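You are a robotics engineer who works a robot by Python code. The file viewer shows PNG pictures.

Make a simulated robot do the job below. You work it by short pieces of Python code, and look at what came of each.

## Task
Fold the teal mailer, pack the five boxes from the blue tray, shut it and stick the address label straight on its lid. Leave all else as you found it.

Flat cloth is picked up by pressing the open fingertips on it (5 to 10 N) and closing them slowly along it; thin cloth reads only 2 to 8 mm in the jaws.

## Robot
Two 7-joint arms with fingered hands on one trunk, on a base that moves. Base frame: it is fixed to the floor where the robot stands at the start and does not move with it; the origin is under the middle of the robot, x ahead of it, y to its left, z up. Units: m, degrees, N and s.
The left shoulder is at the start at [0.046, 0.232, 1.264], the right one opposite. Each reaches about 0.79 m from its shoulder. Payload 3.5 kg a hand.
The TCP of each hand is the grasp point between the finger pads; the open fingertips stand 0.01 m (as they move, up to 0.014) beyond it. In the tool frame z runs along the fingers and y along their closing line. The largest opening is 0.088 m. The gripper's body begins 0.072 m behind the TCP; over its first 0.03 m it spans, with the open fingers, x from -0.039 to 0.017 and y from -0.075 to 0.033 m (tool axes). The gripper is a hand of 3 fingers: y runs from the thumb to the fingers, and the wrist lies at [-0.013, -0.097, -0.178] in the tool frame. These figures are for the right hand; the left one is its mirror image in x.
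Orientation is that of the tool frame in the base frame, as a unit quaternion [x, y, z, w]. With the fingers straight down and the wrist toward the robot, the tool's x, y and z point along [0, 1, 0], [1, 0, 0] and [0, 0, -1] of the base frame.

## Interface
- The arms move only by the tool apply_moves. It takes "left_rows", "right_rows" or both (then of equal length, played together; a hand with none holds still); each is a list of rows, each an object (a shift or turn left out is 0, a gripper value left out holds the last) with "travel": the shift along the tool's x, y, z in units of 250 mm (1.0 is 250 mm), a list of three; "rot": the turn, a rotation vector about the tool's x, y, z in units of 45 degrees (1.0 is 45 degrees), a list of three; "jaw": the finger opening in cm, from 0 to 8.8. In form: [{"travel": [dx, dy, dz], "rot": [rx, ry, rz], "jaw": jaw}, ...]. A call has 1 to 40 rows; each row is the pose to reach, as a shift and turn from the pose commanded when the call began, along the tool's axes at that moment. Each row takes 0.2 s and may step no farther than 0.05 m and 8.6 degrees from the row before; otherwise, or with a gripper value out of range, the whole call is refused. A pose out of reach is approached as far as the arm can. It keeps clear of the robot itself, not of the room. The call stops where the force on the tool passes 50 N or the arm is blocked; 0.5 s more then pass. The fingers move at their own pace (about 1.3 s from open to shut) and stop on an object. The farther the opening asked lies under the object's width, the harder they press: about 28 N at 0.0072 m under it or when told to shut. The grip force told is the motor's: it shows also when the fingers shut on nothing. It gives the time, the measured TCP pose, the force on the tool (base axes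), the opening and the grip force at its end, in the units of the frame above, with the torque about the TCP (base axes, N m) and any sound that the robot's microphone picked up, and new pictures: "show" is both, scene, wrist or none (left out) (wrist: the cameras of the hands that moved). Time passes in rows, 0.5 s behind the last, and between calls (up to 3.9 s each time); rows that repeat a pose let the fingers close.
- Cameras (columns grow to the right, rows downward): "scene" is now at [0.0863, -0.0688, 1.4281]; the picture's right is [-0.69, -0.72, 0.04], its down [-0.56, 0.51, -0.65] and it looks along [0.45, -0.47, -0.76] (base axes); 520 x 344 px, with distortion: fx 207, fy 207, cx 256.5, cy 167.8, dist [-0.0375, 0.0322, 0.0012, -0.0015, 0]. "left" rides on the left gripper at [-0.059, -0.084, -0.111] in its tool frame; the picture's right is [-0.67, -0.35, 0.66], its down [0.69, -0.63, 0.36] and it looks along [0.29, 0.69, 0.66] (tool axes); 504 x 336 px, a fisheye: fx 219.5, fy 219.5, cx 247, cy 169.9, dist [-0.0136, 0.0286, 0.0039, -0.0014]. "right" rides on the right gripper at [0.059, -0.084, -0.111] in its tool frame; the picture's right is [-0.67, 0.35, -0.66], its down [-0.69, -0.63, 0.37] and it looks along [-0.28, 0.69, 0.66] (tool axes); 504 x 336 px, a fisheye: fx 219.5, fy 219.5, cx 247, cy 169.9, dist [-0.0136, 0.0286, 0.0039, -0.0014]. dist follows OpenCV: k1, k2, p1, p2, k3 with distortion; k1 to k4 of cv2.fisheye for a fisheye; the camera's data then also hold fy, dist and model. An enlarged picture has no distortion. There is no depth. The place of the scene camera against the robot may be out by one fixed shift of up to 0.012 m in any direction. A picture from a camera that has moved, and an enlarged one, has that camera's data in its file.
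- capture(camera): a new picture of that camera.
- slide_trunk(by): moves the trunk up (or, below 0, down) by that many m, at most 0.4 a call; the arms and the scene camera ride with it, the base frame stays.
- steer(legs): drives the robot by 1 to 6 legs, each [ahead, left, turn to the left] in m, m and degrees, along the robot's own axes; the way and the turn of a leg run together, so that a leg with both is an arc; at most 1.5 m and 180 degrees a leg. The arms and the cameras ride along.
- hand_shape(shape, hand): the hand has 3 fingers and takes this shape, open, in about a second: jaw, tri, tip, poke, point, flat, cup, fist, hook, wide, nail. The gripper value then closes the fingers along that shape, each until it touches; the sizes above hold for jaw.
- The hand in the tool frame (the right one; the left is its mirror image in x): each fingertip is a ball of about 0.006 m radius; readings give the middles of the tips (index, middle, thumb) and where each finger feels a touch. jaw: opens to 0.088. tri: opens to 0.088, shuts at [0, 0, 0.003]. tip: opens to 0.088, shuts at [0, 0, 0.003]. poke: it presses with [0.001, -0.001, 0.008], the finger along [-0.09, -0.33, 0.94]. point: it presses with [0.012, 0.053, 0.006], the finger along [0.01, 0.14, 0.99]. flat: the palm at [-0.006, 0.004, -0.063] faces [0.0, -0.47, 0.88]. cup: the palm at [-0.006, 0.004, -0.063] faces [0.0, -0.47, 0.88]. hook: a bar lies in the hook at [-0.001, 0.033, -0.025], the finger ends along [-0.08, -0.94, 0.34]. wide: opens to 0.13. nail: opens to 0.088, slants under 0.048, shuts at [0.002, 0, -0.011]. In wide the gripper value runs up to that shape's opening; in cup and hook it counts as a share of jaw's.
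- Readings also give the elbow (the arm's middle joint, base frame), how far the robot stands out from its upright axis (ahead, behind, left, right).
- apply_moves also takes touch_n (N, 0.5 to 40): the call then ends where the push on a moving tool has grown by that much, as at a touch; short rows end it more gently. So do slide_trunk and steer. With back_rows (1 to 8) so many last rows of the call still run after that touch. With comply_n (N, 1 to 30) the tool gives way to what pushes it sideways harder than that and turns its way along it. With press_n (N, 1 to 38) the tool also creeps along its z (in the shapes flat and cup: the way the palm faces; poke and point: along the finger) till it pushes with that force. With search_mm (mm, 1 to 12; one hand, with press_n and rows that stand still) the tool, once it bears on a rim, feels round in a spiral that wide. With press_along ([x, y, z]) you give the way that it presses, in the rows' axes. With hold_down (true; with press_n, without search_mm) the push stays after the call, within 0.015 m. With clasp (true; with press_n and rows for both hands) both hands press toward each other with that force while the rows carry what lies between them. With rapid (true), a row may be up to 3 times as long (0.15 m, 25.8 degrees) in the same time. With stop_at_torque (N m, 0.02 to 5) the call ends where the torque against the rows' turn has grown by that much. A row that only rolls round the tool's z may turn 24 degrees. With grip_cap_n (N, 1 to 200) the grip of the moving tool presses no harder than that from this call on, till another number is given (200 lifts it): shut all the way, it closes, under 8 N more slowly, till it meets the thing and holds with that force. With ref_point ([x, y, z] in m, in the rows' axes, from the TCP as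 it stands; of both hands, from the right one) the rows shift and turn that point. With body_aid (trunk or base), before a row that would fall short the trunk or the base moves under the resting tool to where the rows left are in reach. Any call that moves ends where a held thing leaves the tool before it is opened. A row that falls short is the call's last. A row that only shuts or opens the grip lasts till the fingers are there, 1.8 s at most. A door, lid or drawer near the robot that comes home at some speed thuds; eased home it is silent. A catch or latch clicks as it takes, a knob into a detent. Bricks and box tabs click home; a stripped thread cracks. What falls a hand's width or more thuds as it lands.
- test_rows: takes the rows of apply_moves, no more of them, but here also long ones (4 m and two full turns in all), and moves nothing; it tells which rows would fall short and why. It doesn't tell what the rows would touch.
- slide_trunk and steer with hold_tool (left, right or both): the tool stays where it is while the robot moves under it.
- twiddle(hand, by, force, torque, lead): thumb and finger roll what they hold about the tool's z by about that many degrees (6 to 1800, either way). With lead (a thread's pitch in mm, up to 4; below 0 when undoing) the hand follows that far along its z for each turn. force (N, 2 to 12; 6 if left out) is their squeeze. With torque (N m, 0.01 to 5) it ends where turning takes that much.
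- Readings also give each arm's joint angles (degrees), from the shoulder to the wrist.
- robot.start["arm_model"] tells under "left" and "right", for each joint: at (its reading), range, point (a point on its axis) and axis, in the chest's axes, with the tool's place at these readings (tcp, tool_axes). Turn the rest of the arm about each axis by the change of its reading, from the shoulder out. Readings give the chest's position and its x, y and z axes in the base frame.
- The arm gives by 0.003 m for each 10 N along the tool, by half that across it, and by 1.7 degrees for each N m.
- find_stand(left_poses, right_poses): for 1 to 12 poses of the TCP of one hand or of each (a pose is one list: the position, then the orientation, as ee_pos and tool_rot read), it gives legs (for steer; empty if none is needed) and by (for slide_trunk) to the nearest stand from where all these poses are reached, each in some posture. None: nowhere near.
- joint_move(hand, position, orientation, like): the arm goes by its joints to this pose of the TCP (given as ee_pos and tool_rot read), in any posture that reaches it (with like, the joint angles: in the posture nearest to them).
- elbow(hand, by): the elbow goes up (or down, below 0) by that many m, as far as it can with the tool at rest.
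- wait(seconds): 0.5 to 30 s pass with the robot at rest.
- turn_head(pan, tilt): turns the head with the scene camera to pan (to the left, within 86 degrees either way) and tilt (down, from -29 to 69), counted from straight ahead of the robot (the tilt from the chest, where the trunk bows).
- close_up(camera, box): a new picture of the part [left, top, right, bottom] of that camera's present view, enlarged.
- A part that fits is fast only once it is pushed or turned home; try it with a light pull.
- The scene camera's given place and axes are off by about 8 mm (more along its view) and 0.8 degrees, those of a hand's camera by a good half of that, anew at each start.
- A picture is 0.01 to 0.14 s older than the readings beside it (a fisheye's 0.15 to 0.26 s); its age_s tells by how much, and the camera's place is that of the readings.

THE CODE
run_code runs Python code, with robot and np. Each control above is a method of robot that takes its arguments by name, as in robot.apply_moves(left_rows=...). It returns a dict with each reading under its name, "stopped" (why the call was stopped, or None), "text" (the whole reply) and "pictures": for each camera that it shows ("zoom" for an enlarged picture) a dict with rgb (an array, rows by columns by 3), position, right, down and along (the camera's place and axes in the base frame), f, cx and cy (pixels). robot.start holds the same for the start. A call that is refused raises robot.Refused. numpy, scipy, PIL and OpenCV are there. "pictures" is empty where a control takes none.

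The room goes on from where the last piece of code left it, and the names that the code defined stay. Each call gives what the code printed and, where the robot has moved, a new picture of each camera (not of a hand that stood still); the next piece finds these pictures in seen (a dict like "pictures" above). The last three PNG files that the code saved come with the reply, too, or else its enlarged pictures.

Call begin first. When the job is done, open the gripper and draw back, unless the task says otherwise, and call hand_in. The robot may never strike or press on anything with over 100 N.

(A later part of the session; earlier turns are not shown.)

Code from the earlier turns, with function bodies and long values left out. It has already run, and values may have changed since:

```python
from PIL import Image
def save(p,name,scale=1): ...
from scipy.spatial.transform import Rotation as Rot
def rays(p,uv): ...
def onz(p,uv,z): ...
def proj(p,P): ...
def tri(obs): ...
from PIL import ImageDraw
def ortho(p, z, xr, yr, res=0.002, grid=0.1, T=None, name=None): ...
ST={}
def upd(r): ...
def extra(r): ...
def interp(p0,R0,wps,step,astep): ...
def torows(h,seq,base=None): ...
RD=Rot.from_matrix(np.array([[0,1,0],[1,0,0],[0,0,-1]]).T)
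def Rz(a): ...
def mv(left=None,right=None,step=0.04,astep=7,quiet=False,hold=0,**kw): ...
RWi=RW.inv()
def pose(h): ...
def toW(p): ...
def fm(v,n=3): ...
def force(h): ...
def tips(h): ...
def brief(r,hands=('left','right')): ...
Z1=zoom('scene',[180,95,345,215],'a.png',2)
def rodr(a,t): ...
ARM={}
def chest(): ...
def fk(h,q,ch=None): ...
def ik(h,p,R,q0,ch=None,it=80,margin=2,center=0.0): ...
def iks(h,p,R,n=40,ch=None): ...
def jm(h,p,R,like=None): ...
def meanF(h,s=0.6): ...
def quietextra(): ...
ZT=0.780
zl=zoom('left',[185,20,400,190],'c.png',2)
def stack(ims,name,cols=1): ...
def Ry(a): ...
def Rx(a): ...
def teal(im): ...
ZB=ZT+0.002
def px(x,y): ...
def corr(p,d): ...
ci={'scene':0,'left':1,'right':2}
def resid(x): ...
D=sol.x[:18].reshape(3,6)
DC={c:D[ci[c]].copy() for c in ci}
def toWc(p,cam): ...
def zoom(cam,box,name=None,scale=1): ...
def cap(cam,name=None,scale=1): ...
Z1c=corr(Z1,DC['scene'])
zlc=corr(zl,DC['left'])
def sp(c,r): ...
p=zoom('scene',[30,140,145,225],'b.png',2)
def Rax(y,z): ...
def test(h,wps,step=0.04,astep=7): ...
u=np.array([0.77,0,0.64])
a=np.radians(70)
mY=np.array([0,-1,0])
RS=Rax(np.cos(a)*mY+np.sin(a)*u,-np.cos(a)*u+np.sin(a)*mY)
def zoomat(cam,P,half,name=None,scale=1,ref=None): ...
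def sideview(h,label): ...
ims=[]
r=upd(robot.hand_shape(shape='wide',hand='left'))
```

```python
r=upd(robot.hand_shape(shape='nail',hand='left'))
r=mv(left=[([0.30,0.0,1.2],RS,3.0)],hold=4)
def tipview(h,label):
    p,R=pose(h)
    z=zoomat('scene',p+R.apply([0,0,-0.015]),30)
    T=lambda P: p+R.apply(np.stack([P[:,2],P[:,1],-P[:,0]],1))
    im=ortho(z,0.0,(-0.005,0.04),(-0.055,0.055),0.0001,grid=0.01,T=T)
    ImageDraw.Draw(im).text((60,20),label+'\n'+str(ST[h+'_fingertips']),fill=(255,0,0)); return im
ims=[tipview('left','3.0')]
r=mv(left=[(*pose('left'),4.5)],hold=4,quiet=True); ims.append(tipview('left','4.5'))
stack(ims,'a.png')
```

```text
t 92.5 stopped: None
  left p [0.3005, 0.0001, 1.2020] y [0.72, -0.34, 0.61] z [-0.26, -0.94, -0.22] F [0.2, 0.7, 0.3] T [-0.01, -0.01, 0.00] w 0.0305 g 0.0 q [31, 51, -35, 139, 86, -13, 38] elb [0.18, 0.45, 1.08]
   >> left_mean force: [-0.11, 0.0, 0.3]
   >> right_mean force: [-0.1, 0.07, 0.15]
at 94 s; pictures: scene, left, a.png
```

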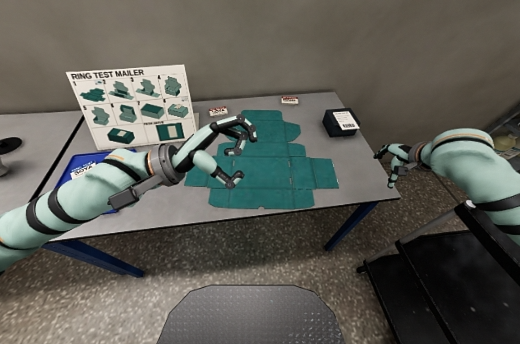

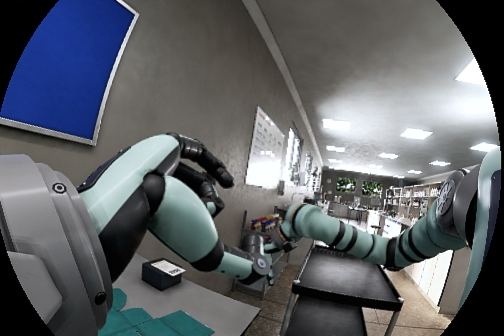

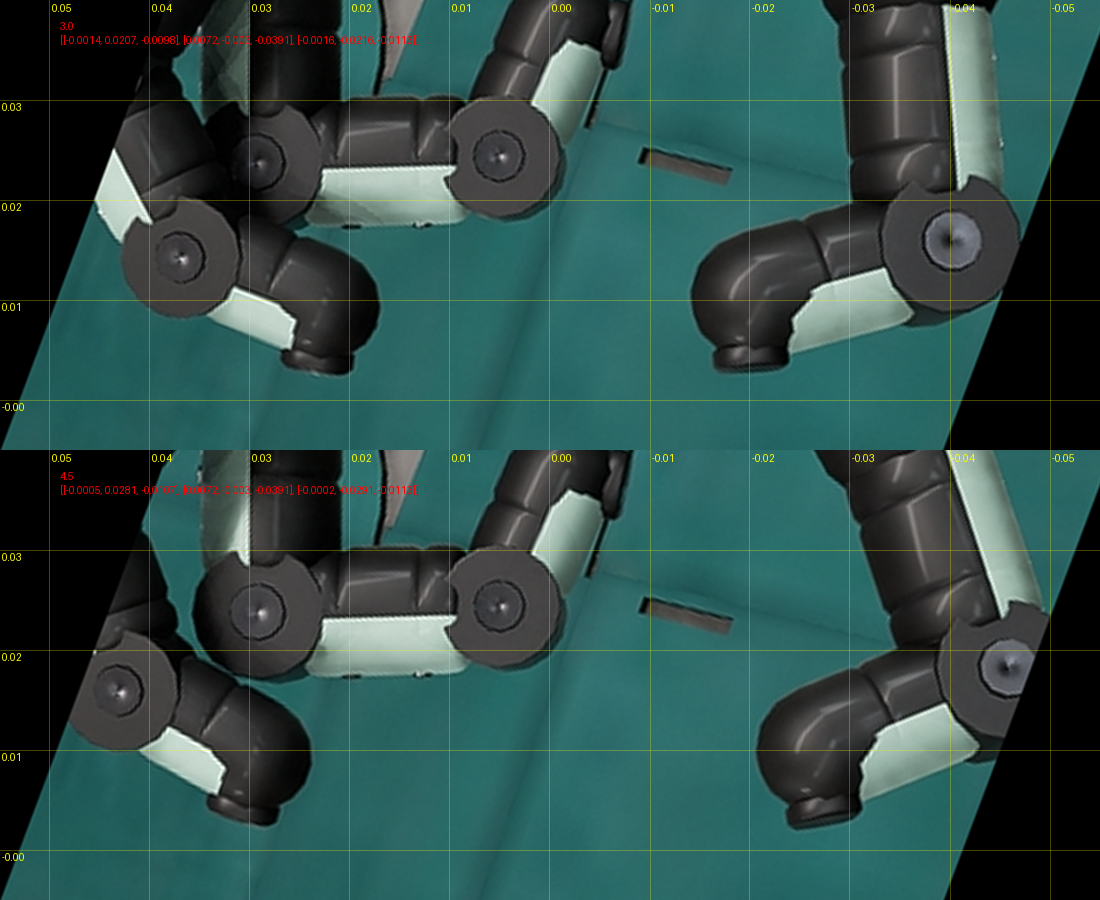

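```python
r=mv(left=[([0.45,0.25,1.05],RD,4.5)],right=[([0.45,-0.3,1.05],RD)])
print(chest())
r=upd(robot.slide_trunk(by=-0.10)); brief(r); print(chest(),r['trunk travel left (down, up)'],r['stands out'])
r=upd(robot.turn_head(pan=0,tilt=69)); save(r['pictures']['scene'],'a.png',1.6)
m=ARM['left']; print(np.linalg.norm(m['pt'][3]-m['pt'][1]),np.linalg.norm(m['pt'][5]-m['pt'][3]))
```

```text
t 98.0 stopped: None
  left p [0.4512, 0.2502, 1.0474] y [1.00, -0.00, -0.00] z [-0.00, -0.00, -1.00] F [-0.3, 0.1, -0.4] T [-0.02, -0.04, 0.00] w 0.044 g 0.0 q [51, 75, -46, 127, 79, -90, 92] elb [0.19, 0.50, 1.21]
  right p [0.4511, -0.3003, 1.0498] y [1.00, 0.00, -0.01] z [-0.01, 0.00, -1.00] F [0.2, 0.1, -0.2] T [-0.01, 0.03, -0.02] w 0.0878 g 0.0 q [27, 63, -13, 124, 83, -105, 76] elb [0.15, -0.49, 1.13]
(array([-0.0115, -0.0008,  1.2381]), array([[ 0.9984, -0.0032,  0.0557],
       [ 0.0032,  1.    ,  0.    ],
       [-0.0557,  0.0001,  0.9984]]))
t 99.8 stopped: None
  left p [0.4478, 0.2498, 0.9490] y [1.00, -0.00, -0.00] z [-0.00, -0.00, -1.00] F [0.2, -0.2, 0.0] T [0.01, -0.00, 0.01] w 0.044 g 0.0 q [55, 82, -45, 135, 80, -90, 96] elb [0.20, 0.51, 1.13]
  right p [0.4505, -0.2998, 0.9516] y [1.00, 0.00, 0.00] z [0.00, -0.00, -1.00] F [0.4, -0.4, -0.5] T [0.01, -0.02, 0.01] w 0.0878 g 0.0 q [37, 87, -27, 132, 81, -83, 83] elb [0.16, -0.53, 1.13]
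(array([ 0.019 , -0.0008,  1.1381]), array([[ 0.9881, -0.0032,  0.1536],
       [ 0.0032,  1.    ,  0.0004],
       [-0.1536,  0.0001,  0.9881]])) [-0.214, 0.241] [0.513, 0.252, 0.571, 0.593]
0.3025795432609415 0.28733494392433373
at 101 s; pictures: scene, right, left, a.png
```

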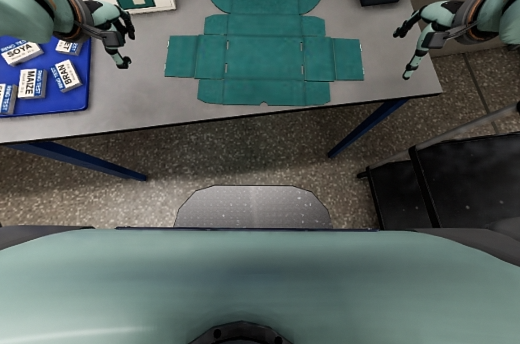

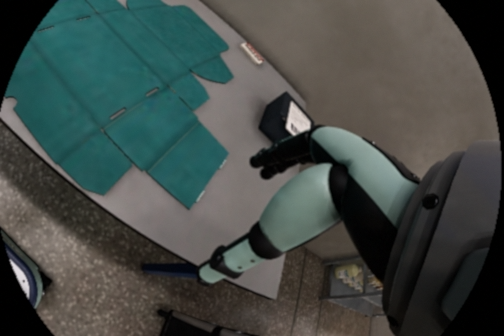

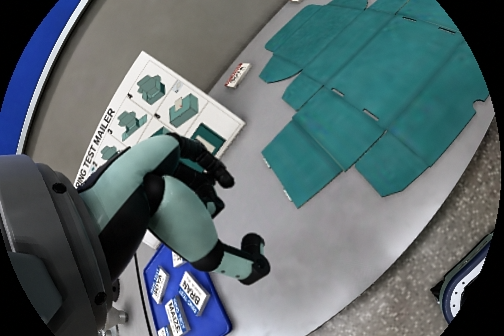

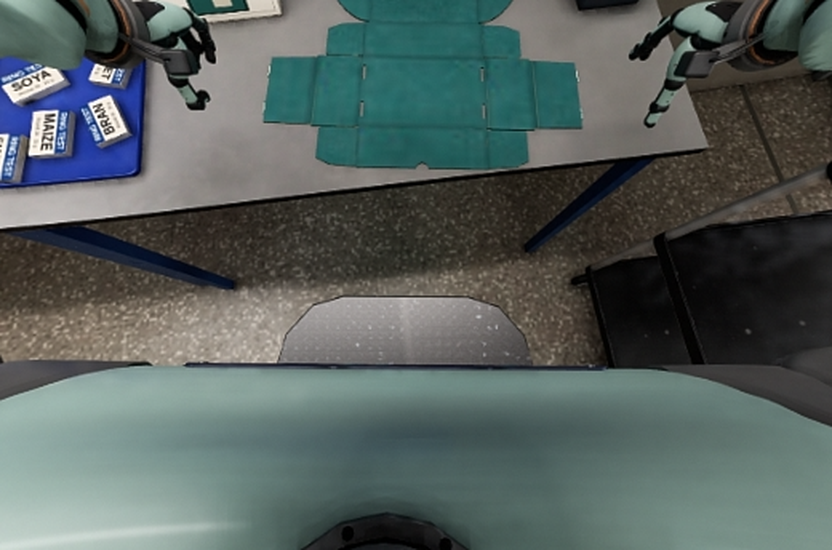

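```python
r=upd(robot.steer(legs=[[0.09,-0.02,0]])); brief(r); print(RWi.apply([*r['robot x, y, heading'][:2],0]),r['robot x, y, heading'],chest()[0])
r=upd(robot.turn_head(pan=0,tilt=42))
# mailer model in its own frame: origin base centre, z=0 on the table
BOX=dict(x=0.5875,y=-0.0230,yaw=0.0)
ANG=dict(F=0,B=0,FL=0,FR=0,BL=0,BR=0,SL=0,SR=0,RL=0,RR=0,IL=0,IR=0,L=0,WL=0,WR=0,T=0)
HX,HY=0.0765,0.118
def hinge(p,ax,a):
    R=rodr(np.array(ax,float),np.radians(a)); M=np.eye(4);M[:3,:3]=R;M[:3,3]=np.array(p)-R@np.array(p);return M
def panels(A=None,B=None):
    A={**ANG,**(A or {})};B={**BOX,**(B or {})}
    M0=np.eye(4);M0[:3,:3]=Rz(B['yaw']).as_matrix();M0[:3,3]=[B['x'],B['y'],ZT+0.001+B.get('z',0)]
    out={}
    def add(n,M,pts): out[n]=(M,np.array([[x,y,0,1] for x,y in pts])@M.T[:,:3])
    add('base',M0,[(-HX,-HY),(HX,-HY),(HX,HY),(-HX,HY)])
    MF=M0@hinge([-HX,0,0],[0,1,0],A['F']); add('F',MF,[(-HX,-0.116),(-0.1585,-0.116),(-0.1585,0.116),(-HX,0.116)])
    MB=M0@hinge([HX,0,0],[0,-1,0],A['B']); add('B',MB,[(HX,-0.116),(0.1615,-0.116),(0.1615,0.116),(HX,0.116)])
    ML=MB@hinge([0.1615,0,0],[0,-1,0],A['L']); add('L',ML,[(0.1615,-0.1075),(0.310,-0.1075),(0.310,0.1075),(0.1615,0.1075)])
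    MT=ML@hinge([0.310,0,0],[0,-1,0],A['T']); add('T',MT,[(0.310,-0.102),(0.366,-0.102),(0.382,-0.096),(0.388,-0.08),(0.388,0.08),(0.382,0.096),(0.366,0.102),(0.310,0.102)])
    for s,n in((1,'L'),(-1,'R')):
        add('F'+n,MF@hinge([0,s*0.116,0],[s,0,0],A['F'+n]),[(-0.079,s*0.116),(-0.079,s*0.187),(-0.141,s*0.187),(-0.153,s*0.162),(-0.157,s*0.116)])
        add('B'+n,MB@hinge([0,s*0.116,0],[s,0,0],A['B'+n]),[(0.081,s*0.116),(0.081,s*0.187),(0.143,s*0.187),(0.155,s*0.162),(0.159,s*0.116)])
        MS=M0@hinge([0,s*HY,0],[s,0,0],A['S'+n]); add('S'+n,MS,[(-0.0775,s*HY),(-0.0775,s*0.202),(0.0785,s*0.202),(0.0785,s*HY)])
        MR=MS@hinge([0,s*0.202,0],[s,0,0],A['R'+n]); add('R'+n,MR,[(-0.073,s*0.202),(-0.073,s*0.209),(0.074,s*0.209),(0.074,s*0.202)])
        add('I'+n,MR@hinge([0,s*0.209,0],[s,0,0],A['I'+n]),[(-0.073,s*0.209),(-0.070,s*0.289),(0.071,s*0.289),(0.074,s*0.209)])
        add('W'+n,ML@hinge([0,s*0.1075,0],[s,0,0],A['W'+n]),[(0.164,s*0.1075),(0.171,s*0.133),(0.192,s*0.158),(0.226,s*0.181),(0.279,s*0.181),(0.303,s*0.1075)])
    return out
def overlay(p,name=None,A=None,B=None,scale=2,pts=None,only=None):
    im=Image.fromarray(p['rgb']); im=im.resize((int(im.width*scale),int(im.height*scale)),Image.LANCZOS); d=ImageDraw.Draw(im,'RGBA')
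    for n,(M,P) in panels(A,B).items():
        if only is not None and n not in only: continue
        Q=np.vstack([np.linspace(P[i],P[(i+1)%len(P)],8) for i in range(len(P))])
        uv=(proj(p,Q)+0.5)*scale-0.5; d.line([tuple(x) for x in uv],fill=(255,255,0,170),width=1)
    if pts is not None:
        for x in (proj(p,pts)+0.5)*scale-0.5: d.ellipse([x[0]-3,x[1]-3,x[0]+3,x[1]+3],outline=(255,0,0,255))
    if name: im.save(name)
    return im
c=cap('scene'); z=zoom('scene',[130,85,390,258]); overlay(z,'a.png')
```

```text
t 102.7 stopped: None
  left p [0.5387, 0.2308, 0.9487] y [1.00, 0.00, -0.00] z [-0.00, 0.00, -1.00] F [0.6, 0.4, 0.2] T [0.01, -0.02, 0.01] w 0.044 g 0.1 q [55, 82, -45, 135, 80, -90, 96] elb [0.29, 0.49, 1.13]
  right p [0.5401, -0.3195, 0.9507] y [1.00, 0.00, -0.00] z [-0.00, 0.00, -1.00] F [-0.0, -0.7, 0.7] T [0.00, -0.02, 0.01] w 0.0878 g 0.0 q [36, 87, -26, 132, 81, -82, 83] elb [0.25, -0.55, 1.13]
[ 0.09  -0.017  0.   ] [0.0662, -0.0633, -32.5] [ 0.1078 -0.02    1.138 ]
at 104 s; pictures: scene, right, left, a.png
```

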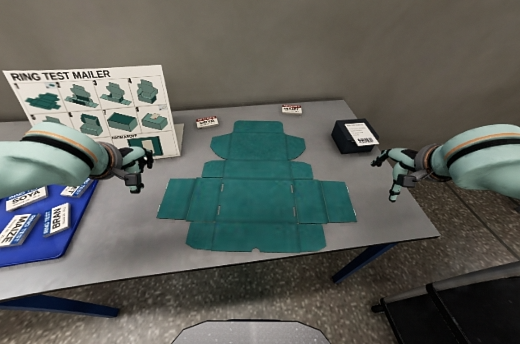

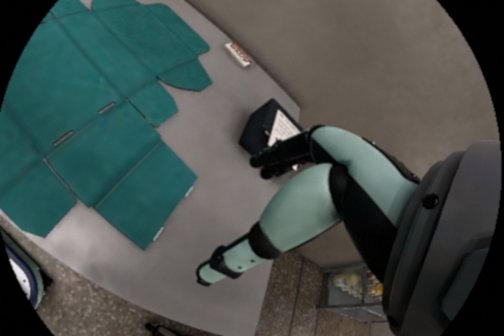

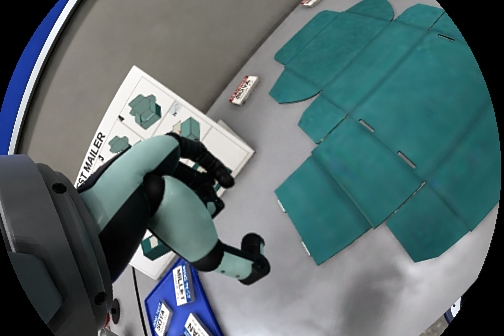

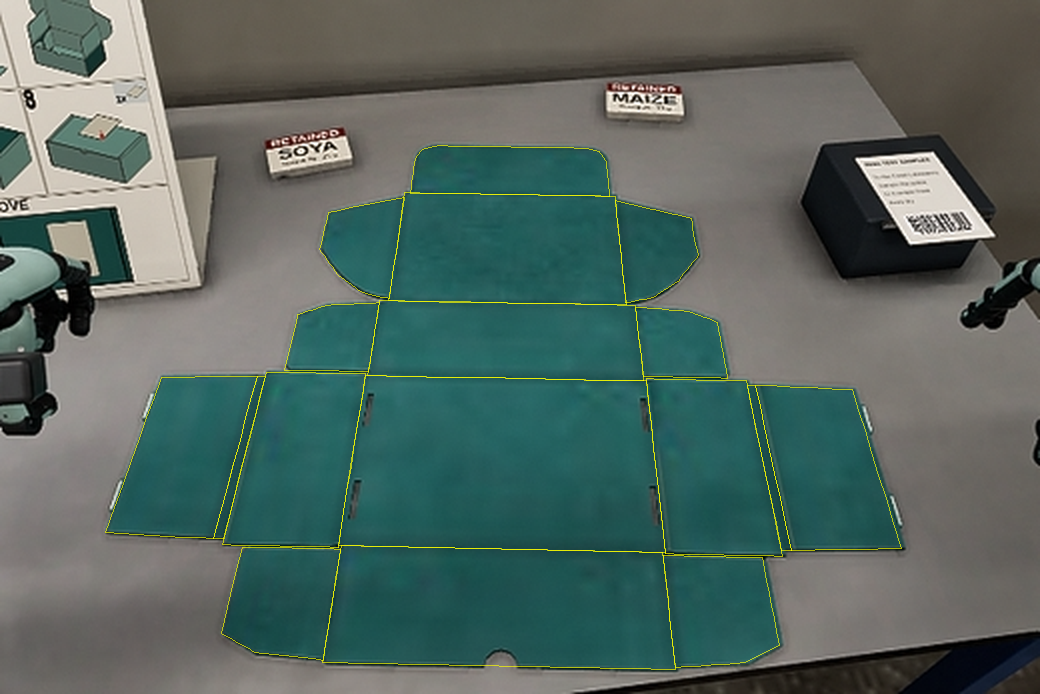

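```python
def at(P,R,pt): return np.array(P,float)-R.apply(pt)
def still(h,n=5,jaw=None,**kw):
    row={} if jaw is None else {'jaw':jaw}
    r=upd(robot.apply_moves(**{h+'_rows':[dict(travel=[0,0,0],rot=[0,0,0],**row) for i in range(n)]},**kw)); brief(r,(h,)); return r
RH=Rz(80)*RD
print(test('right',[([0.6,-0.15,0.9],Rz(40)*RD),([0.628,-0.06,0.82],RH),([0.628,-0.06,0.79],RH)]))
r=mv(right=[([0.6,-0.15,0.9],Rz(40)*RD,6),([0.628,-0.06,0.82],RH,6),([0.628,-0.06,0.798],RH,6)],hold=2)
r=mv(right=[([0.628,-0.06,0.78],RH)],step=0.002,touch_n=3); print(tips('right'))
r=still('right',8,press_n=7,hold_down=True); print(tips('right'))
RN=Ry(-10)*RD
NAIL=np.array([0,-0.025,-0.003])
r=mv(left=[(at([0.42,0.1,0.86],RN,NAIL),RN),(at([0.418,0.04,0.81],RN,NAIL),RN),(at([0.418,0.04,0.788],RN,NAIL),RN)],hold=2)
r=mv(left=[(at([0.418,0.04,0.772],RN,NAIL),RN)],step=0.001,touch_n=2.5); print(tips('left'))
zoom('left',[200,160,320,280],'a.png',2)
```

```text
every row is in reach
right fingertips at the last pose, as now bent (base frame): [[0.523, -0.353, 0.787], [0.534, -0.362, 0.786], [0.46, -0.429, 0.788]]
t 107.8 stopped: None
  right p [0.6284, -0.0604, 0.7954] y [0.17, 0.99, 0.00] z [0.00, 0.00, -1.00] F [-0.1, 0.8, 0.6] T [0.03, 0.01, 0.01] w 0.0585 g 0.1 q [58, 31, -47, 77, 98, -73, -19] elb [0.40, -0.35, 0.98]
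   >> left_mean force: [-0.04, -0.25, -0.1]
   >> right_mean force: [-0.09, -0.17, -0.25]
t 109.2 stopped: stopped in row 5 (right hand): the force on the tool changed by as much as was asked; the commanded pose now lies on the row's line, as far along as the tool got
  right p [0.6286, -0.0596, 0.7914] y [0.17, 0.99, 0.00] z [0.00, 0.00, -1.00] F [0.1, -0.2, 0.2] T [0.01, -0.03, 0.02] w 0.0591 g 0.0 q [58, 31, -47, 77, 98, -73, -20] elb [0.40, -0.35, 0.98]
   >> stopped in row 5 (right hand): the force on the tool changed by as much as was asked; the commanded pose now lies on the row's line, as far along as the tool got
[[ 0.6298 -0.0231  0.7885]
 [ 0.6439 -0.0256  0.7884]
 [ 0.6215 -0.0962  0.789 ]]
t 111.2 stopped: None
  right p [0.6293, -0.0574, 0.7927] y [0.17, 0.99, 0.00] z [-0.00, 0.00, -1.00] F [-1.6, -0.2, 7.0] T [0.26, -0.11, 0.05] w 0.0595 g 0.0 q [58, 31, -47, 76, 98, -73, -20] elb [0.40, -0.34, 0.98]
   >> left_mean force: [0.2, 0.0, -0.1]
   >> right_mean force: [-0.22, 0.25, 6.59]
   >> right_still pressing with: 7
   >> right_touch: [-, [-0.0084, 0.036, 0.01], -]
[[ 0.6304 -0.021   0.7899]
 [ 0.6446 -0.0234  0.7897]
 [ 0.6223 -0.0941  0.7903]]
t 112.7 stopped: None
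  left p [0.4848, 0.1588, 0.9000] y [1.00, 0.00, 0.09] z [0.09, -0.00, -1.00] F [-0.5, -0.3, 0.9] T [0.03, 0.02, -0.01] w 0.044 g 0.1 q [18, 14, -14, 144, 54, -141, 77] elb [0.23, 0.28, 0.85]
   >> left hand out of reach, approached as far as the arm can: row 3 (row 3: joint 4 at its end (1 is at the shoulder); short by 0.007 m and 0.0 degrees)
   >> right_still pressing with: 7
   >> right_touch: [-, [-0.008, 0.0369, 0.0099], -]
t 148.5 stopped: stopped in row 11 (left hand): the force on the tool changed by as much as was asked; the commanded pose now lies on the row's line, as far along as the tool got
  left p [0.4463, 0.0483, 0.7798] y [0.99, -0.00, 0.17] z [0.17, -0.00, -0.99] F [0.6, 1.0, 2.2] T [0.02, 0.07, 0.02] w 0.0444 g 0.1 q [12, 19, -50, 129, 11, -108, 87] elb [0.18, 0.29, 0.84]
   >> left_touch: [-, -, [0.0032, -0.0285, -0.0057]]
   >> right_still pressing with: 7
   >> right_touch: [-, [-0.0074, 0.0361, 0.0101], -]
   >> stopped in row 11 (left hand): the force on the tool changed by as much as was asked; the commanded pose now lies on the row's line, as far along as the tool got
[[0.4723 0.0478 0.795 ]
 [0.4369 0.0556 0.8178]
 [0.4157 0.0481 0.7861]]
at 148 s; pictures: scene, right, left, a.png
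```

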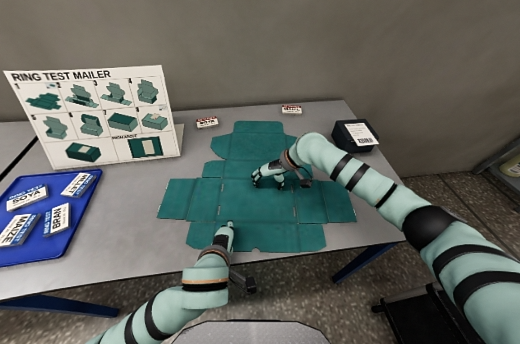

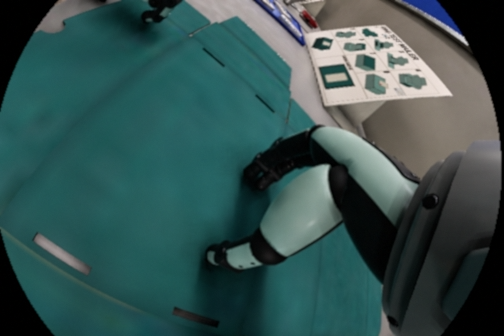

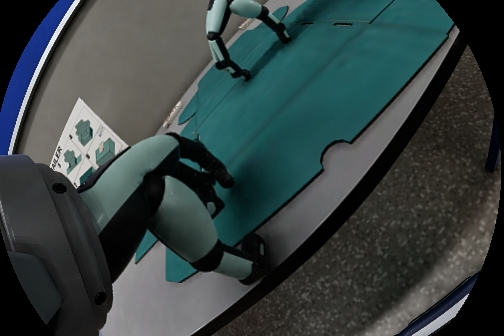

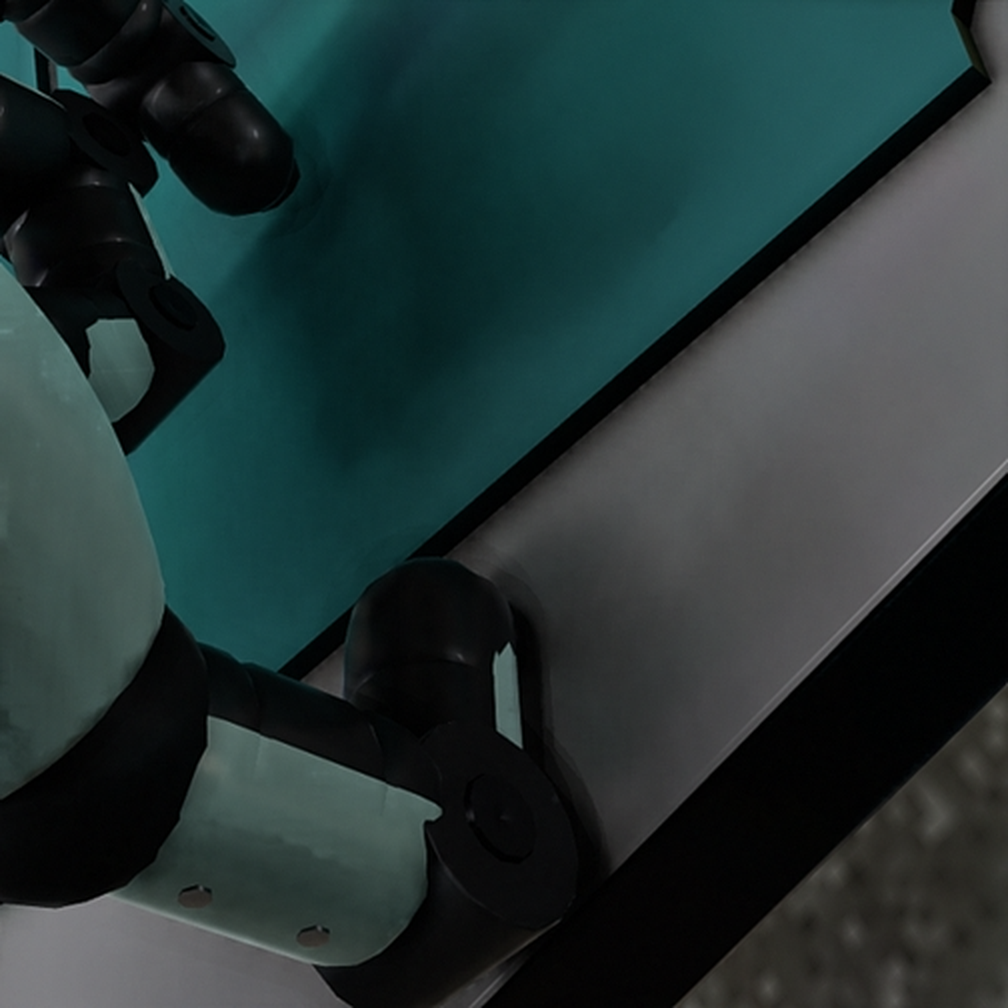

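```python
class Short(Exception): pass
def mv(left=None,right=None,step=0.04,astep=7,quiet=False,hold=0,strict=True,**kw):
    seqs={}
    for h,w in (('left',left),('right',right)):
        if w is not None: seqs[h]=interp(*pose(h),w,step,astep)
    n=max(len(s) for s in seqs.values())
    for h in seqs:
        seqs[h]+= [seqs[h][-1]]*(n-len(seqs[h])+hold)
    n+=hold
    for i in range(0,n,40):
        args={h+'_rows':torows(h,s[i:i+40]) for h,s in seqs.items()}
        r=upd(robot.apply_moves(**args,**kw))
        bad='out of reach' in r['text'] or (r['stopped'] and 'touch_n' not in kw)
        if bad and strict:
            brief(r,tuple(seqs)); raise Short(r['stopped'] or 'fell short')
        if r['stopped'] or bad: break
    if not quiet: brief(r,tuple(seqs))
    return r
def rel(h,d,step=0.002,jaw=None,**kw):
    p,R=pose(h); return mv(**{h:[(p+np.array(d,float),R,jaw)]},step=step,**kw)
for i in range(4):
    r=rel('left',[0.003,0,0],step=0.001,hold=3,quiet=True)
    print(fm(tips('left')[2],4),fm(RWi.apply(r['left_mean force']),2),fm(RWi.apply(r['right_mean force']),2),r.get('left_touch'))
zoom('left',[200,160,320,280],'a.png',2)
```

```text
[0.4168, 0.0477, 0.7860] [0.38, 0.14, 0.87] [-0.49, 1.97, 7.45] [None, None, [0.0033, -0.0259, -0.0037]]
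[0.4215, 0.0469, 0.7866] [-0.44, -0.20, 0.10] [-0.30, 1.19, 7.54] None
[0.4244, 0.0467, 0.7870] [-2.99, 0.55, 1.33] [0.93, 0.60, 6.54] [None, None, [0.0001, -0.0248, -0.0065]]
[0.4280, 0.0483, 0.7877] [-3.14, 1.12, 1.87] [1.78, -0.04, 8.18] [None, None, [0.0013, -0.0259, -0.0049]]
at 154 s; pictures: scene, left, a.png
```

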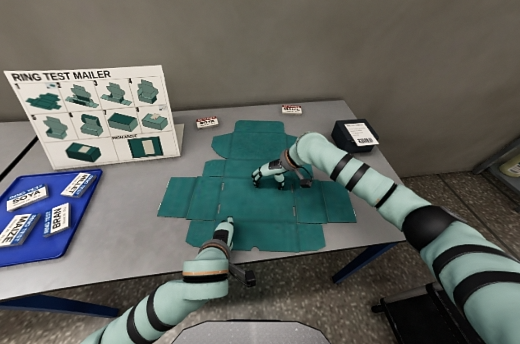

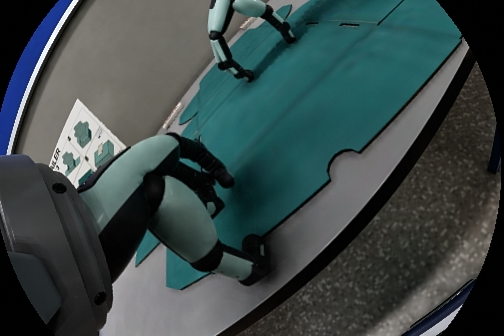

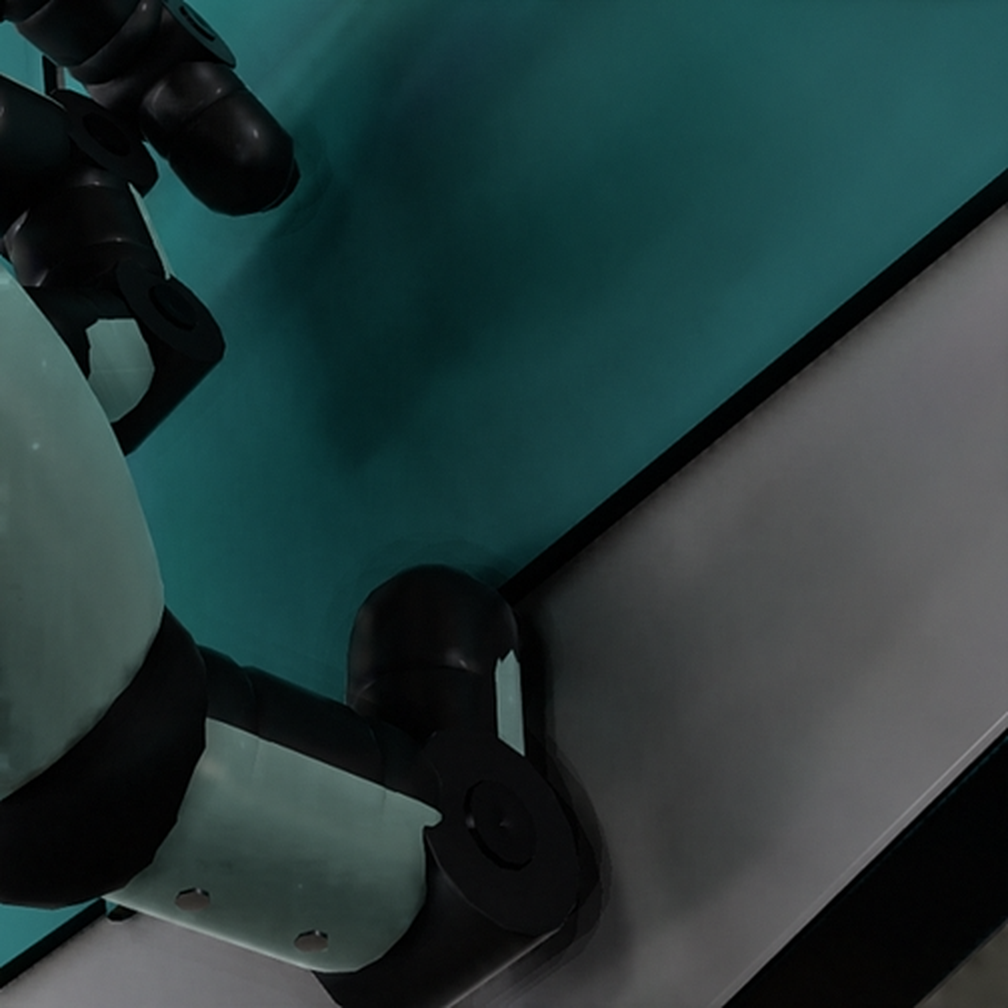

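```python
r=rel('left',[-0.012,0,0.004],step=0.004,quiet=True)
RN=Ry(-5)*RD
r=mv(left=[(at([0.420,0.04,0.784],RN,NAIL),RN)],hold=2)
r=still('left',10,press_n=3)
print(tips('left'))
for i in range(5):
    r=rel('left',[0.002,0,0],step=0.001,hold=3,quiet=True,press_n=3)
    print(fm(tips('left')[2],4),fm(RWi.apply(r['left_mean force']),2),fm(RWi.apply(r['right_mean force']),2),r.get('left_touch'),r['left_fingertips'][2])
    if RWi.apply(r['left_mean force'])[0]<-4.5: break
zoom('left',[200,160,320,280],'a.png',2)
```

```text
t 156.5 stopped: None
  left p [0.4439, 0.0403, 0.7836] y [1.00, -0.00, 0.09] z [0.09, -0.00, -1.00] F [0.8, 0.0, -0.2] T [0.03, -0.01, 0.00] w 0.0448 g 0.1 q [12, 14, -47, 129, 16, -114, 84] elb [0.19, 0.27, 0.84]
   >> left_mean force: [0.14, 0.13, -0.07]
   >> right_mean force: [0.01, -2.14, 7.33]
   >> right_still pressing with: 7
   >> right_touch: [-, [-0.008, 0.036, 0.0093], -]
t 158.6 stopped: None
  left p [0.4446, 0.0400, 0.7769] y [1.00, -0.00, 0.08] z [0.08, -0.00, -1.00] F [-1.8, -0.5, 1.5] T [0.02, 0.06, 0.03] w 0.0436 g 0.1 q [12, 14, -47, 128, 16, -112, 84] elb [0.18, 0.27, 0.84]
   >> left_mean force: [-0.52, -0.13, 1.39]
   >> left_touch: [-, -, [0.0025, -0.0248, -0.0042]]
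   >> right_mean force: [0.44, -2.01, 7.11]
   >> right_still pressing with: 7
   >> right_touch: [-, [-0.0084, 0.0358, 0.0096], -]
[[0.4717 0.0395 0.7899]
 [0.4384 0.0474 0.8156]
 [0.4153 0.0399 0.7854]]
[0.4172, 0.0398, 0.7859] [-0.60, 0.15, 2.92] [0.11, -1.50, 7.78] [None, None, [0.0028, -0.0258, -0.0033]] [-0.0002, -0.0285, -0.0109]
[0.4193, 0.0394, 0.7866] [-0.54, 0.16, 2.89] [-0.56, -2.48, 7.90] [None, None, [0.0031, -0.0266, -0.0032]] [-0.0002, -0.0285, -0.0109]
[0.4210, 0.0400, 0.7853] [-0.58, 0.27, 2.46] [-0.03, -2.21, 7.57] [None, None, [0.0024, -0.0248, -0.004]] [-0.0002, -0.0285, -0.0109]
[0.4236, 0.0400, 0.7865] [-0.44, -0.93, 2.47] [-0.35, -1.98, 6.61] [None, None, [0.0027, -0.0245, -0.0048]] [-0.0002, -0.0285, -0.0109]
[0.4257, 0.0392, 0.7866] [-0.50, -0.24, 2.38] [-0.38, -1.46, 7.32] [None, None, [0.0022, -0.0257, -0.0038]] [-0.0002, -0.0285, -0.0109]
at 165 s; pictures: scene, left, a.png
```

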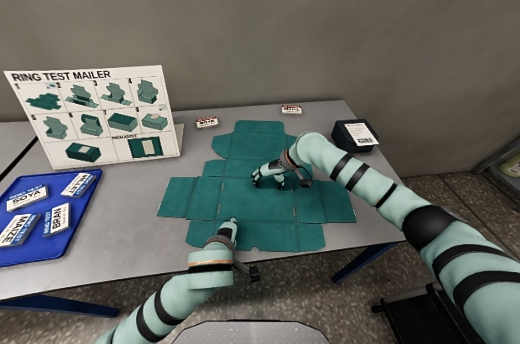

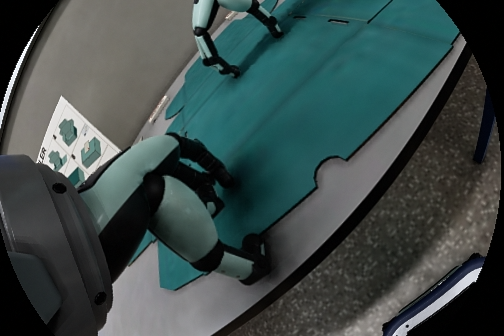

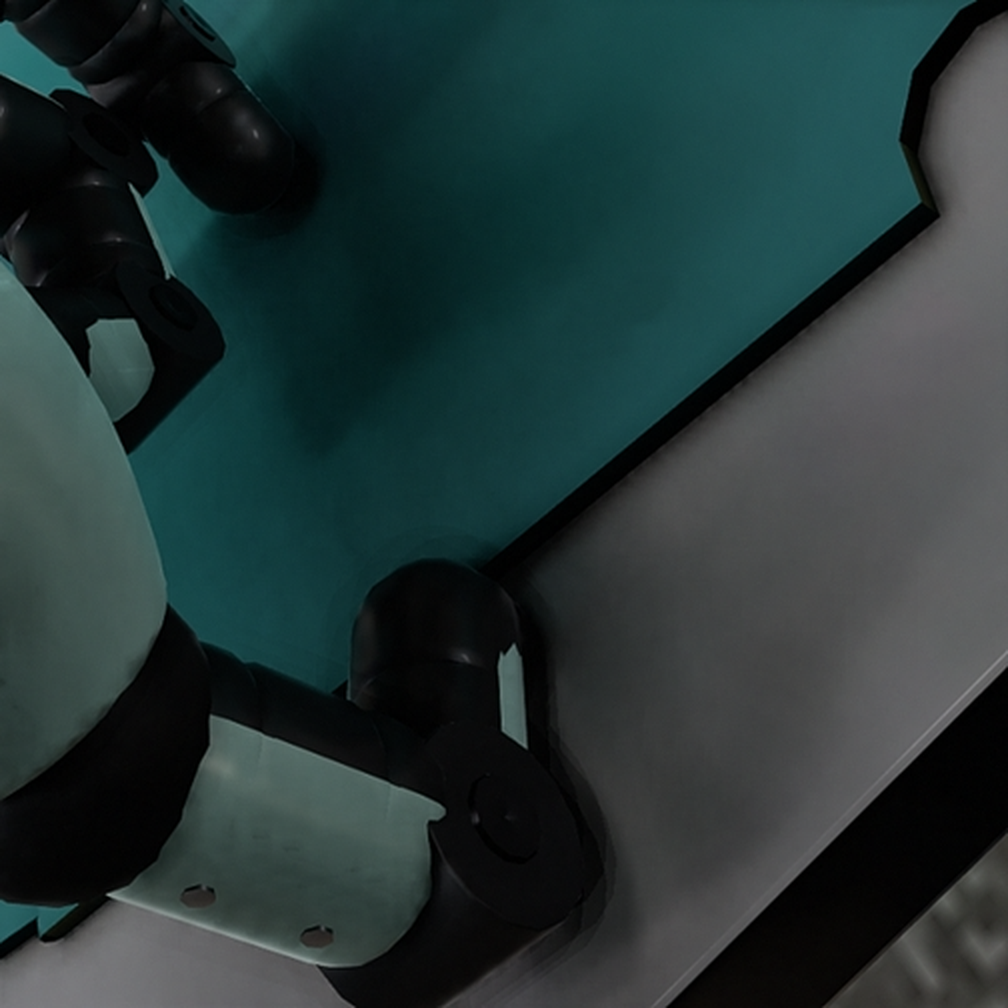

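```python
for i in range(4):
    r=rel('left',[0.0015,0,0],step=0.001,hold=3,quiet=True,press_n=3)
    print(fm(tips('left')[2],4),fm(RWi.apply(r['left_mean force']),2),fm(RWi.apply(r['right_mean force']),2),r.get('left_touch'),r['left_fingertips'][2])
    if RWi.apply(r['left_mean force'])[0]<-3: break
zoom('left',[200,160,320,280],'a.png',2)
```

```text
[0.4262, 0.0395, 0.7872] [-1.04, 0.12, 2.65] [-0.13, -0.91, 7.37] [None, None, [0.0015, -0.0259, -0.0048]] [-0.0008, -0.0291, -0.0108]
[0.4255, 0.0406, 0.7880] [-2.95, -0.18, 3.63] [0.65, -0.97, 6.96] [None, None, [0.0013, -0.0256, -0.006]] [0.0007, -0.0301, -0.0115]
[0.4279, 0.0392, 0.7891] [-4.49, 0.76, 2.97] [1.58, -0.62, 6.05] [None, None, [0.001, -0.0259, -0.0057]] [-0.0003, -0.0289, -0.012]
at 169 s; pictures: scene, a.png
```

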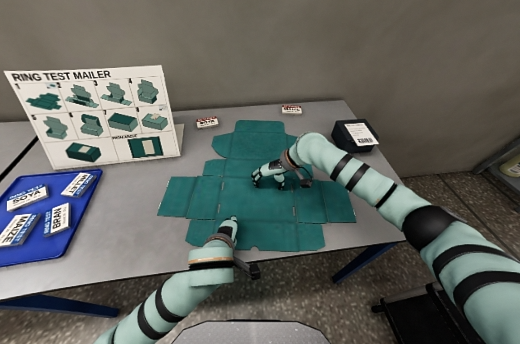

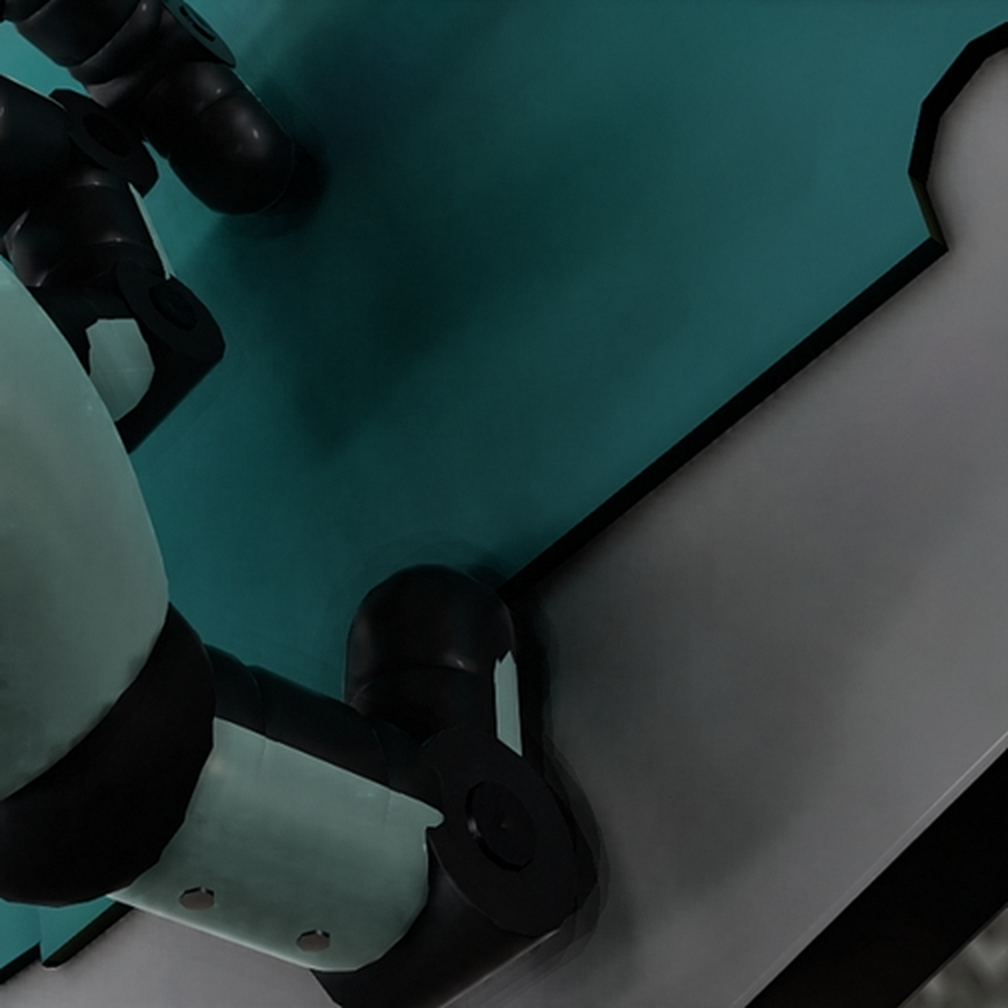

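```python
r=rel('left',[-0.012,0,0.02],step=0.005,quiet=True)
r=upd(robot.hand_shape(shape='jaw',hand='left')); upd(robot.wait(seconds=0.5))
TH=np.array(ST['left_fingertips'][2]); print(TH)
RN=Ry(-8)*RD
r=mv(left=[(at([0.418,0.04,0.80],RN,TH),RN),(at([0.418,0.04,0.790],RN,TH),RN)],hold=2,step=0.01)
r=still('left',10,press_n=2); print(tips('left'))
c=cap('scene'); z=zoom('scene',[130,85,390,258]); overlay(z,'a.png')
```

```text
[ 0.0001 -0.051   0.0006]
t 173.4 stopped: None
  left p [0.4681, 0.0401, 0.7976] y [0.99, 0.00, 0.14] z [0.14, 0.00, -0.99] F [-0.5, 0.4, 0.5] T [0.01, 0.03, -0.03] w 0.0861 g 0.0 q [15, 13, -46, 128, 16, -113, 84] elb [0.20, 0.27, 0.84]
   >> left_mean force: [-0.59, 0.17, -0.43]
   >> right_mean force: [2.3, -0.48, 6.75]
   >> right_still pressing with: 7
   >> right_touch: [-, [-0.0068, 0.0365, 0.0093], -]
t 175.7 stopped: None
  left p [0.4694, 0.0399, 0.7929] y [0.99, 0.00, 0.13] z [0.13, 0.00, -0.99] F [0.4, 0.4, 2.1] T [0.00, 0.14, 0.00] w 0.0846 g 0.1 q [15, 14, -46, 127, 15, -112, 84] elb [0.20, 0.27, 0.84]
   >> left_mean force: [0.07, 0.07, 0.55]
   >> left_touch: [-, -, [0.0006, -0.0517, 0.0058]]
   >> right_mean force: [1.99, -0.36, 7.36]
   >> right_still pressing with: 7
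   >> right_touch: [-, [-0.0077, 0.0359, 0.0102], -]
[[0.5151 0.0346 0.7958]
 [0.5181 0.0483 0.7962]
 [0.42   0.0406 0.7849]]
at 176 s; pictures: scene, left, a.png
```

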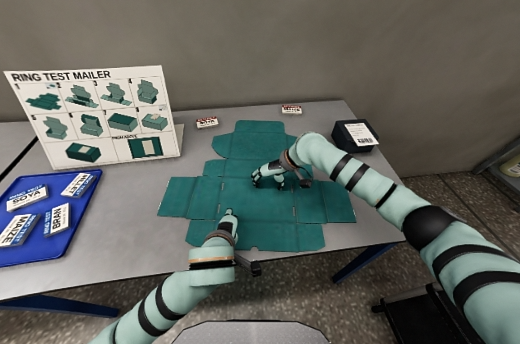

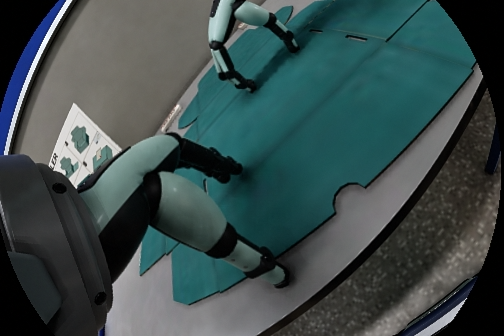

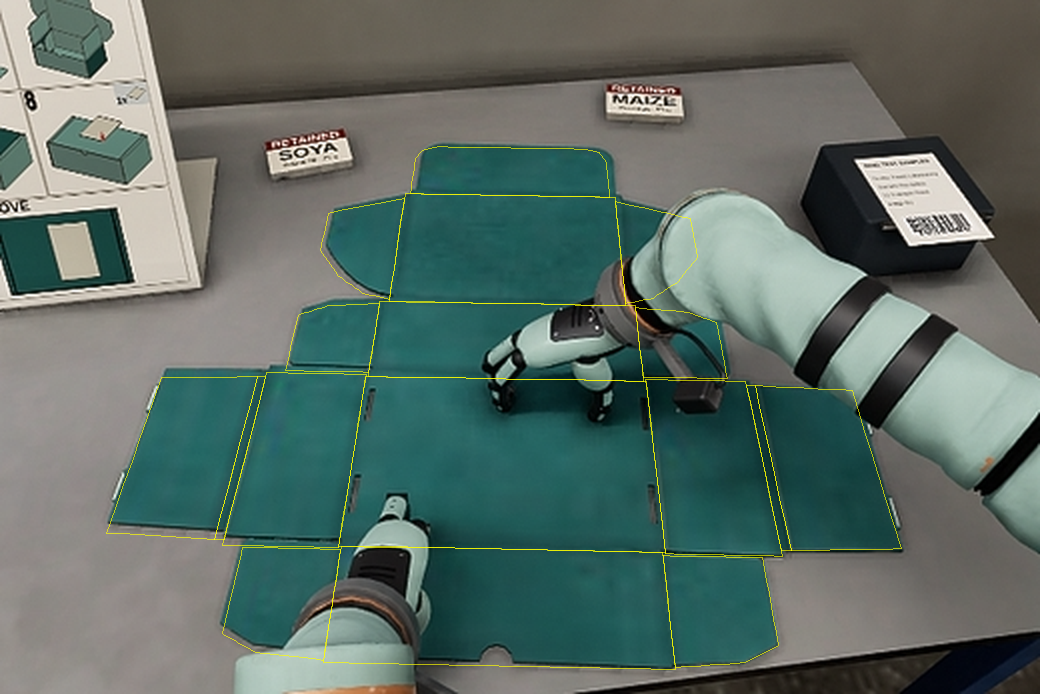

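```python
def show(h,r,k=2):
    o='right' if h=='left' else 'left'
    print(fm(tips(h)[k],4),'F',fm(RWi.apply(r[h+'_mean force']),2),'Fo',fm(RWi.apply(r[o+'_mean force']),2),r.get(h+'_touch'),r[h+'_fingertips'][k])
r=rel('left',[0.004,0,0.0007],step=0.002,hold=3,quiet=True); show('left',r)
for i in range(6):
    r=rel('left',[0.0015,0,0],step=0.001,hold=3,quiet=True); show('left',r)
    if RWi.apply(r['left_mean force'])[0]<-2.5: break
zoom('left',[230,210,340,320],'a.png',2)
```

```text
[0.4223, 0.0385, 0.7874] F [-0.21, 0.21, 0.06] Fo [1.97, 0.17, 7.39] [None, None, [0.0002, -0.0515, 0.0067]] [-0.0005, -0.0513, 0.0002]
[0.4258, 0.0391, 0.7868] F [-0.47, 0.18, 0.55] Fo [2.20, 0.23, 7.50] [None, None, [-0.0001, -0.0513, 0.0067]] [0.0003, -0.0505, 0.0015]
[0.4279, 0.0375, 0.7865] F [-0.94, -0.25, 1.33] Fo [2.47, 0.65, 7.50] [None, None, [-0.0021, -0.0483, 0.0064]] [-0.0012, -0.048, 0.0009]
[0.4296, 0.0387, 0.7884] F [-3.14, 0.13, 0.97] Fo [1.57, -0.03, 6.90] [None, None, [-0.0001, -0.0463, 0.005]] [0.0001, -0.047, 0.0003]
at 180 s; pictures: scene, left, a.png
```

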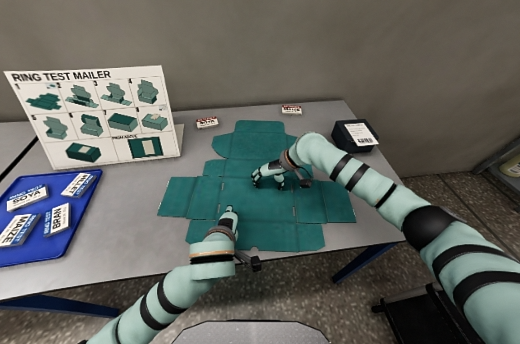

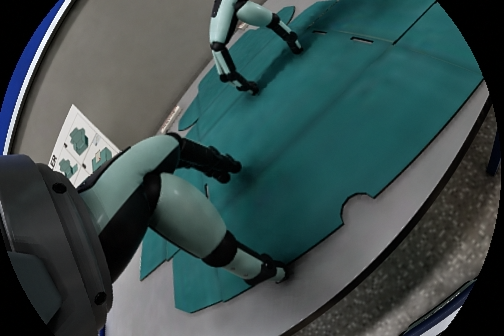

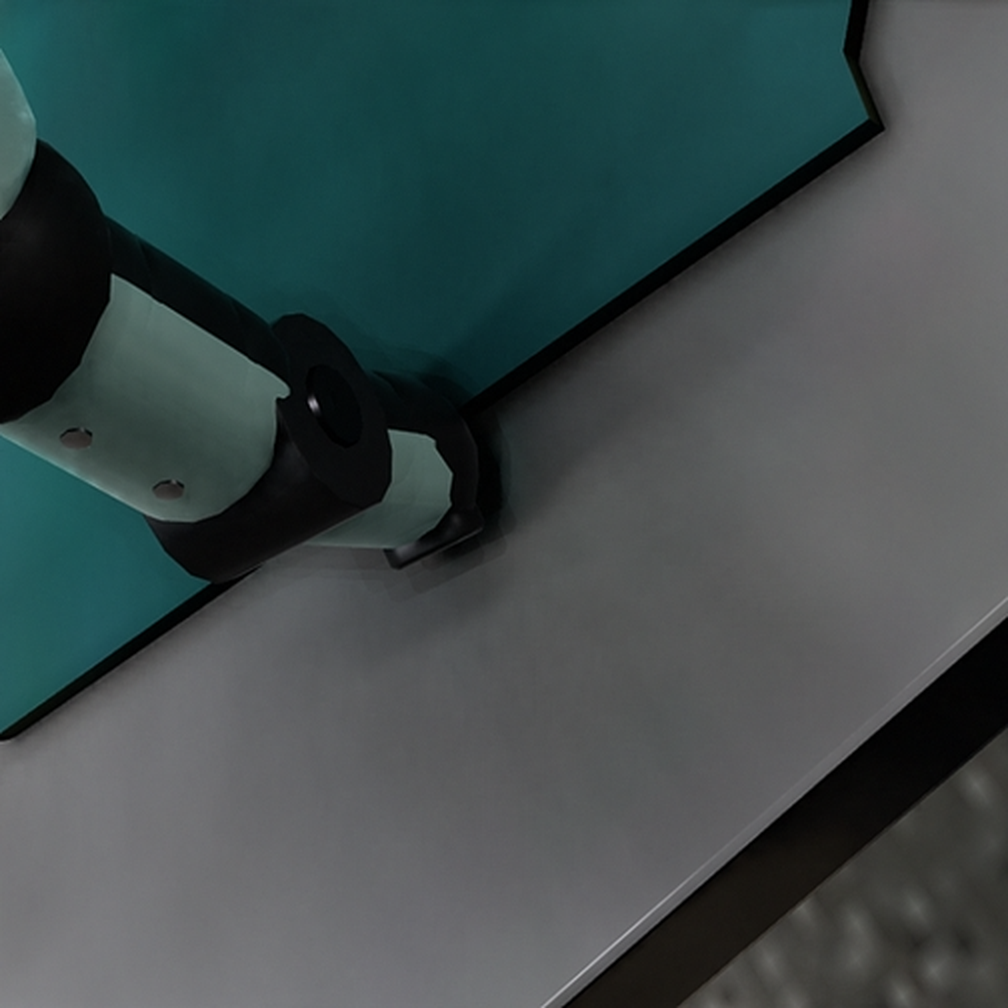

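```python
for i in range(3):
    r=rel('left',[0.0005,0,0.002],step=0.001,hold=3,quiet=True); show('left',r)
zoom('left',[230,180,400,330],'a.png',2)
```

```text
[0.4318, 0.0385, 0.7883] F [-1.27, 0.34, 1.37] Fo [2.24, 0.41, 7.26] [None, None, [-0.0009, -0.0467, 0.0053]] [-0.0008, -0.0468, 0.0012]
[0.4284, 0.0396, 0.7895] F [0.30, 0.10, 0.22] Fo [0.78, 0.28, 8.00] None [0.0009, -0.0515, 0.0006]
[0.4302, 0.0373, 0.7912] F [-0.19, -0.03, 0.25] Fo [1.62, 0.02, 6.94] None [-0.0007, -0.0503, 0.0007]
at 187 s; pictures: scene, left, a.png
```

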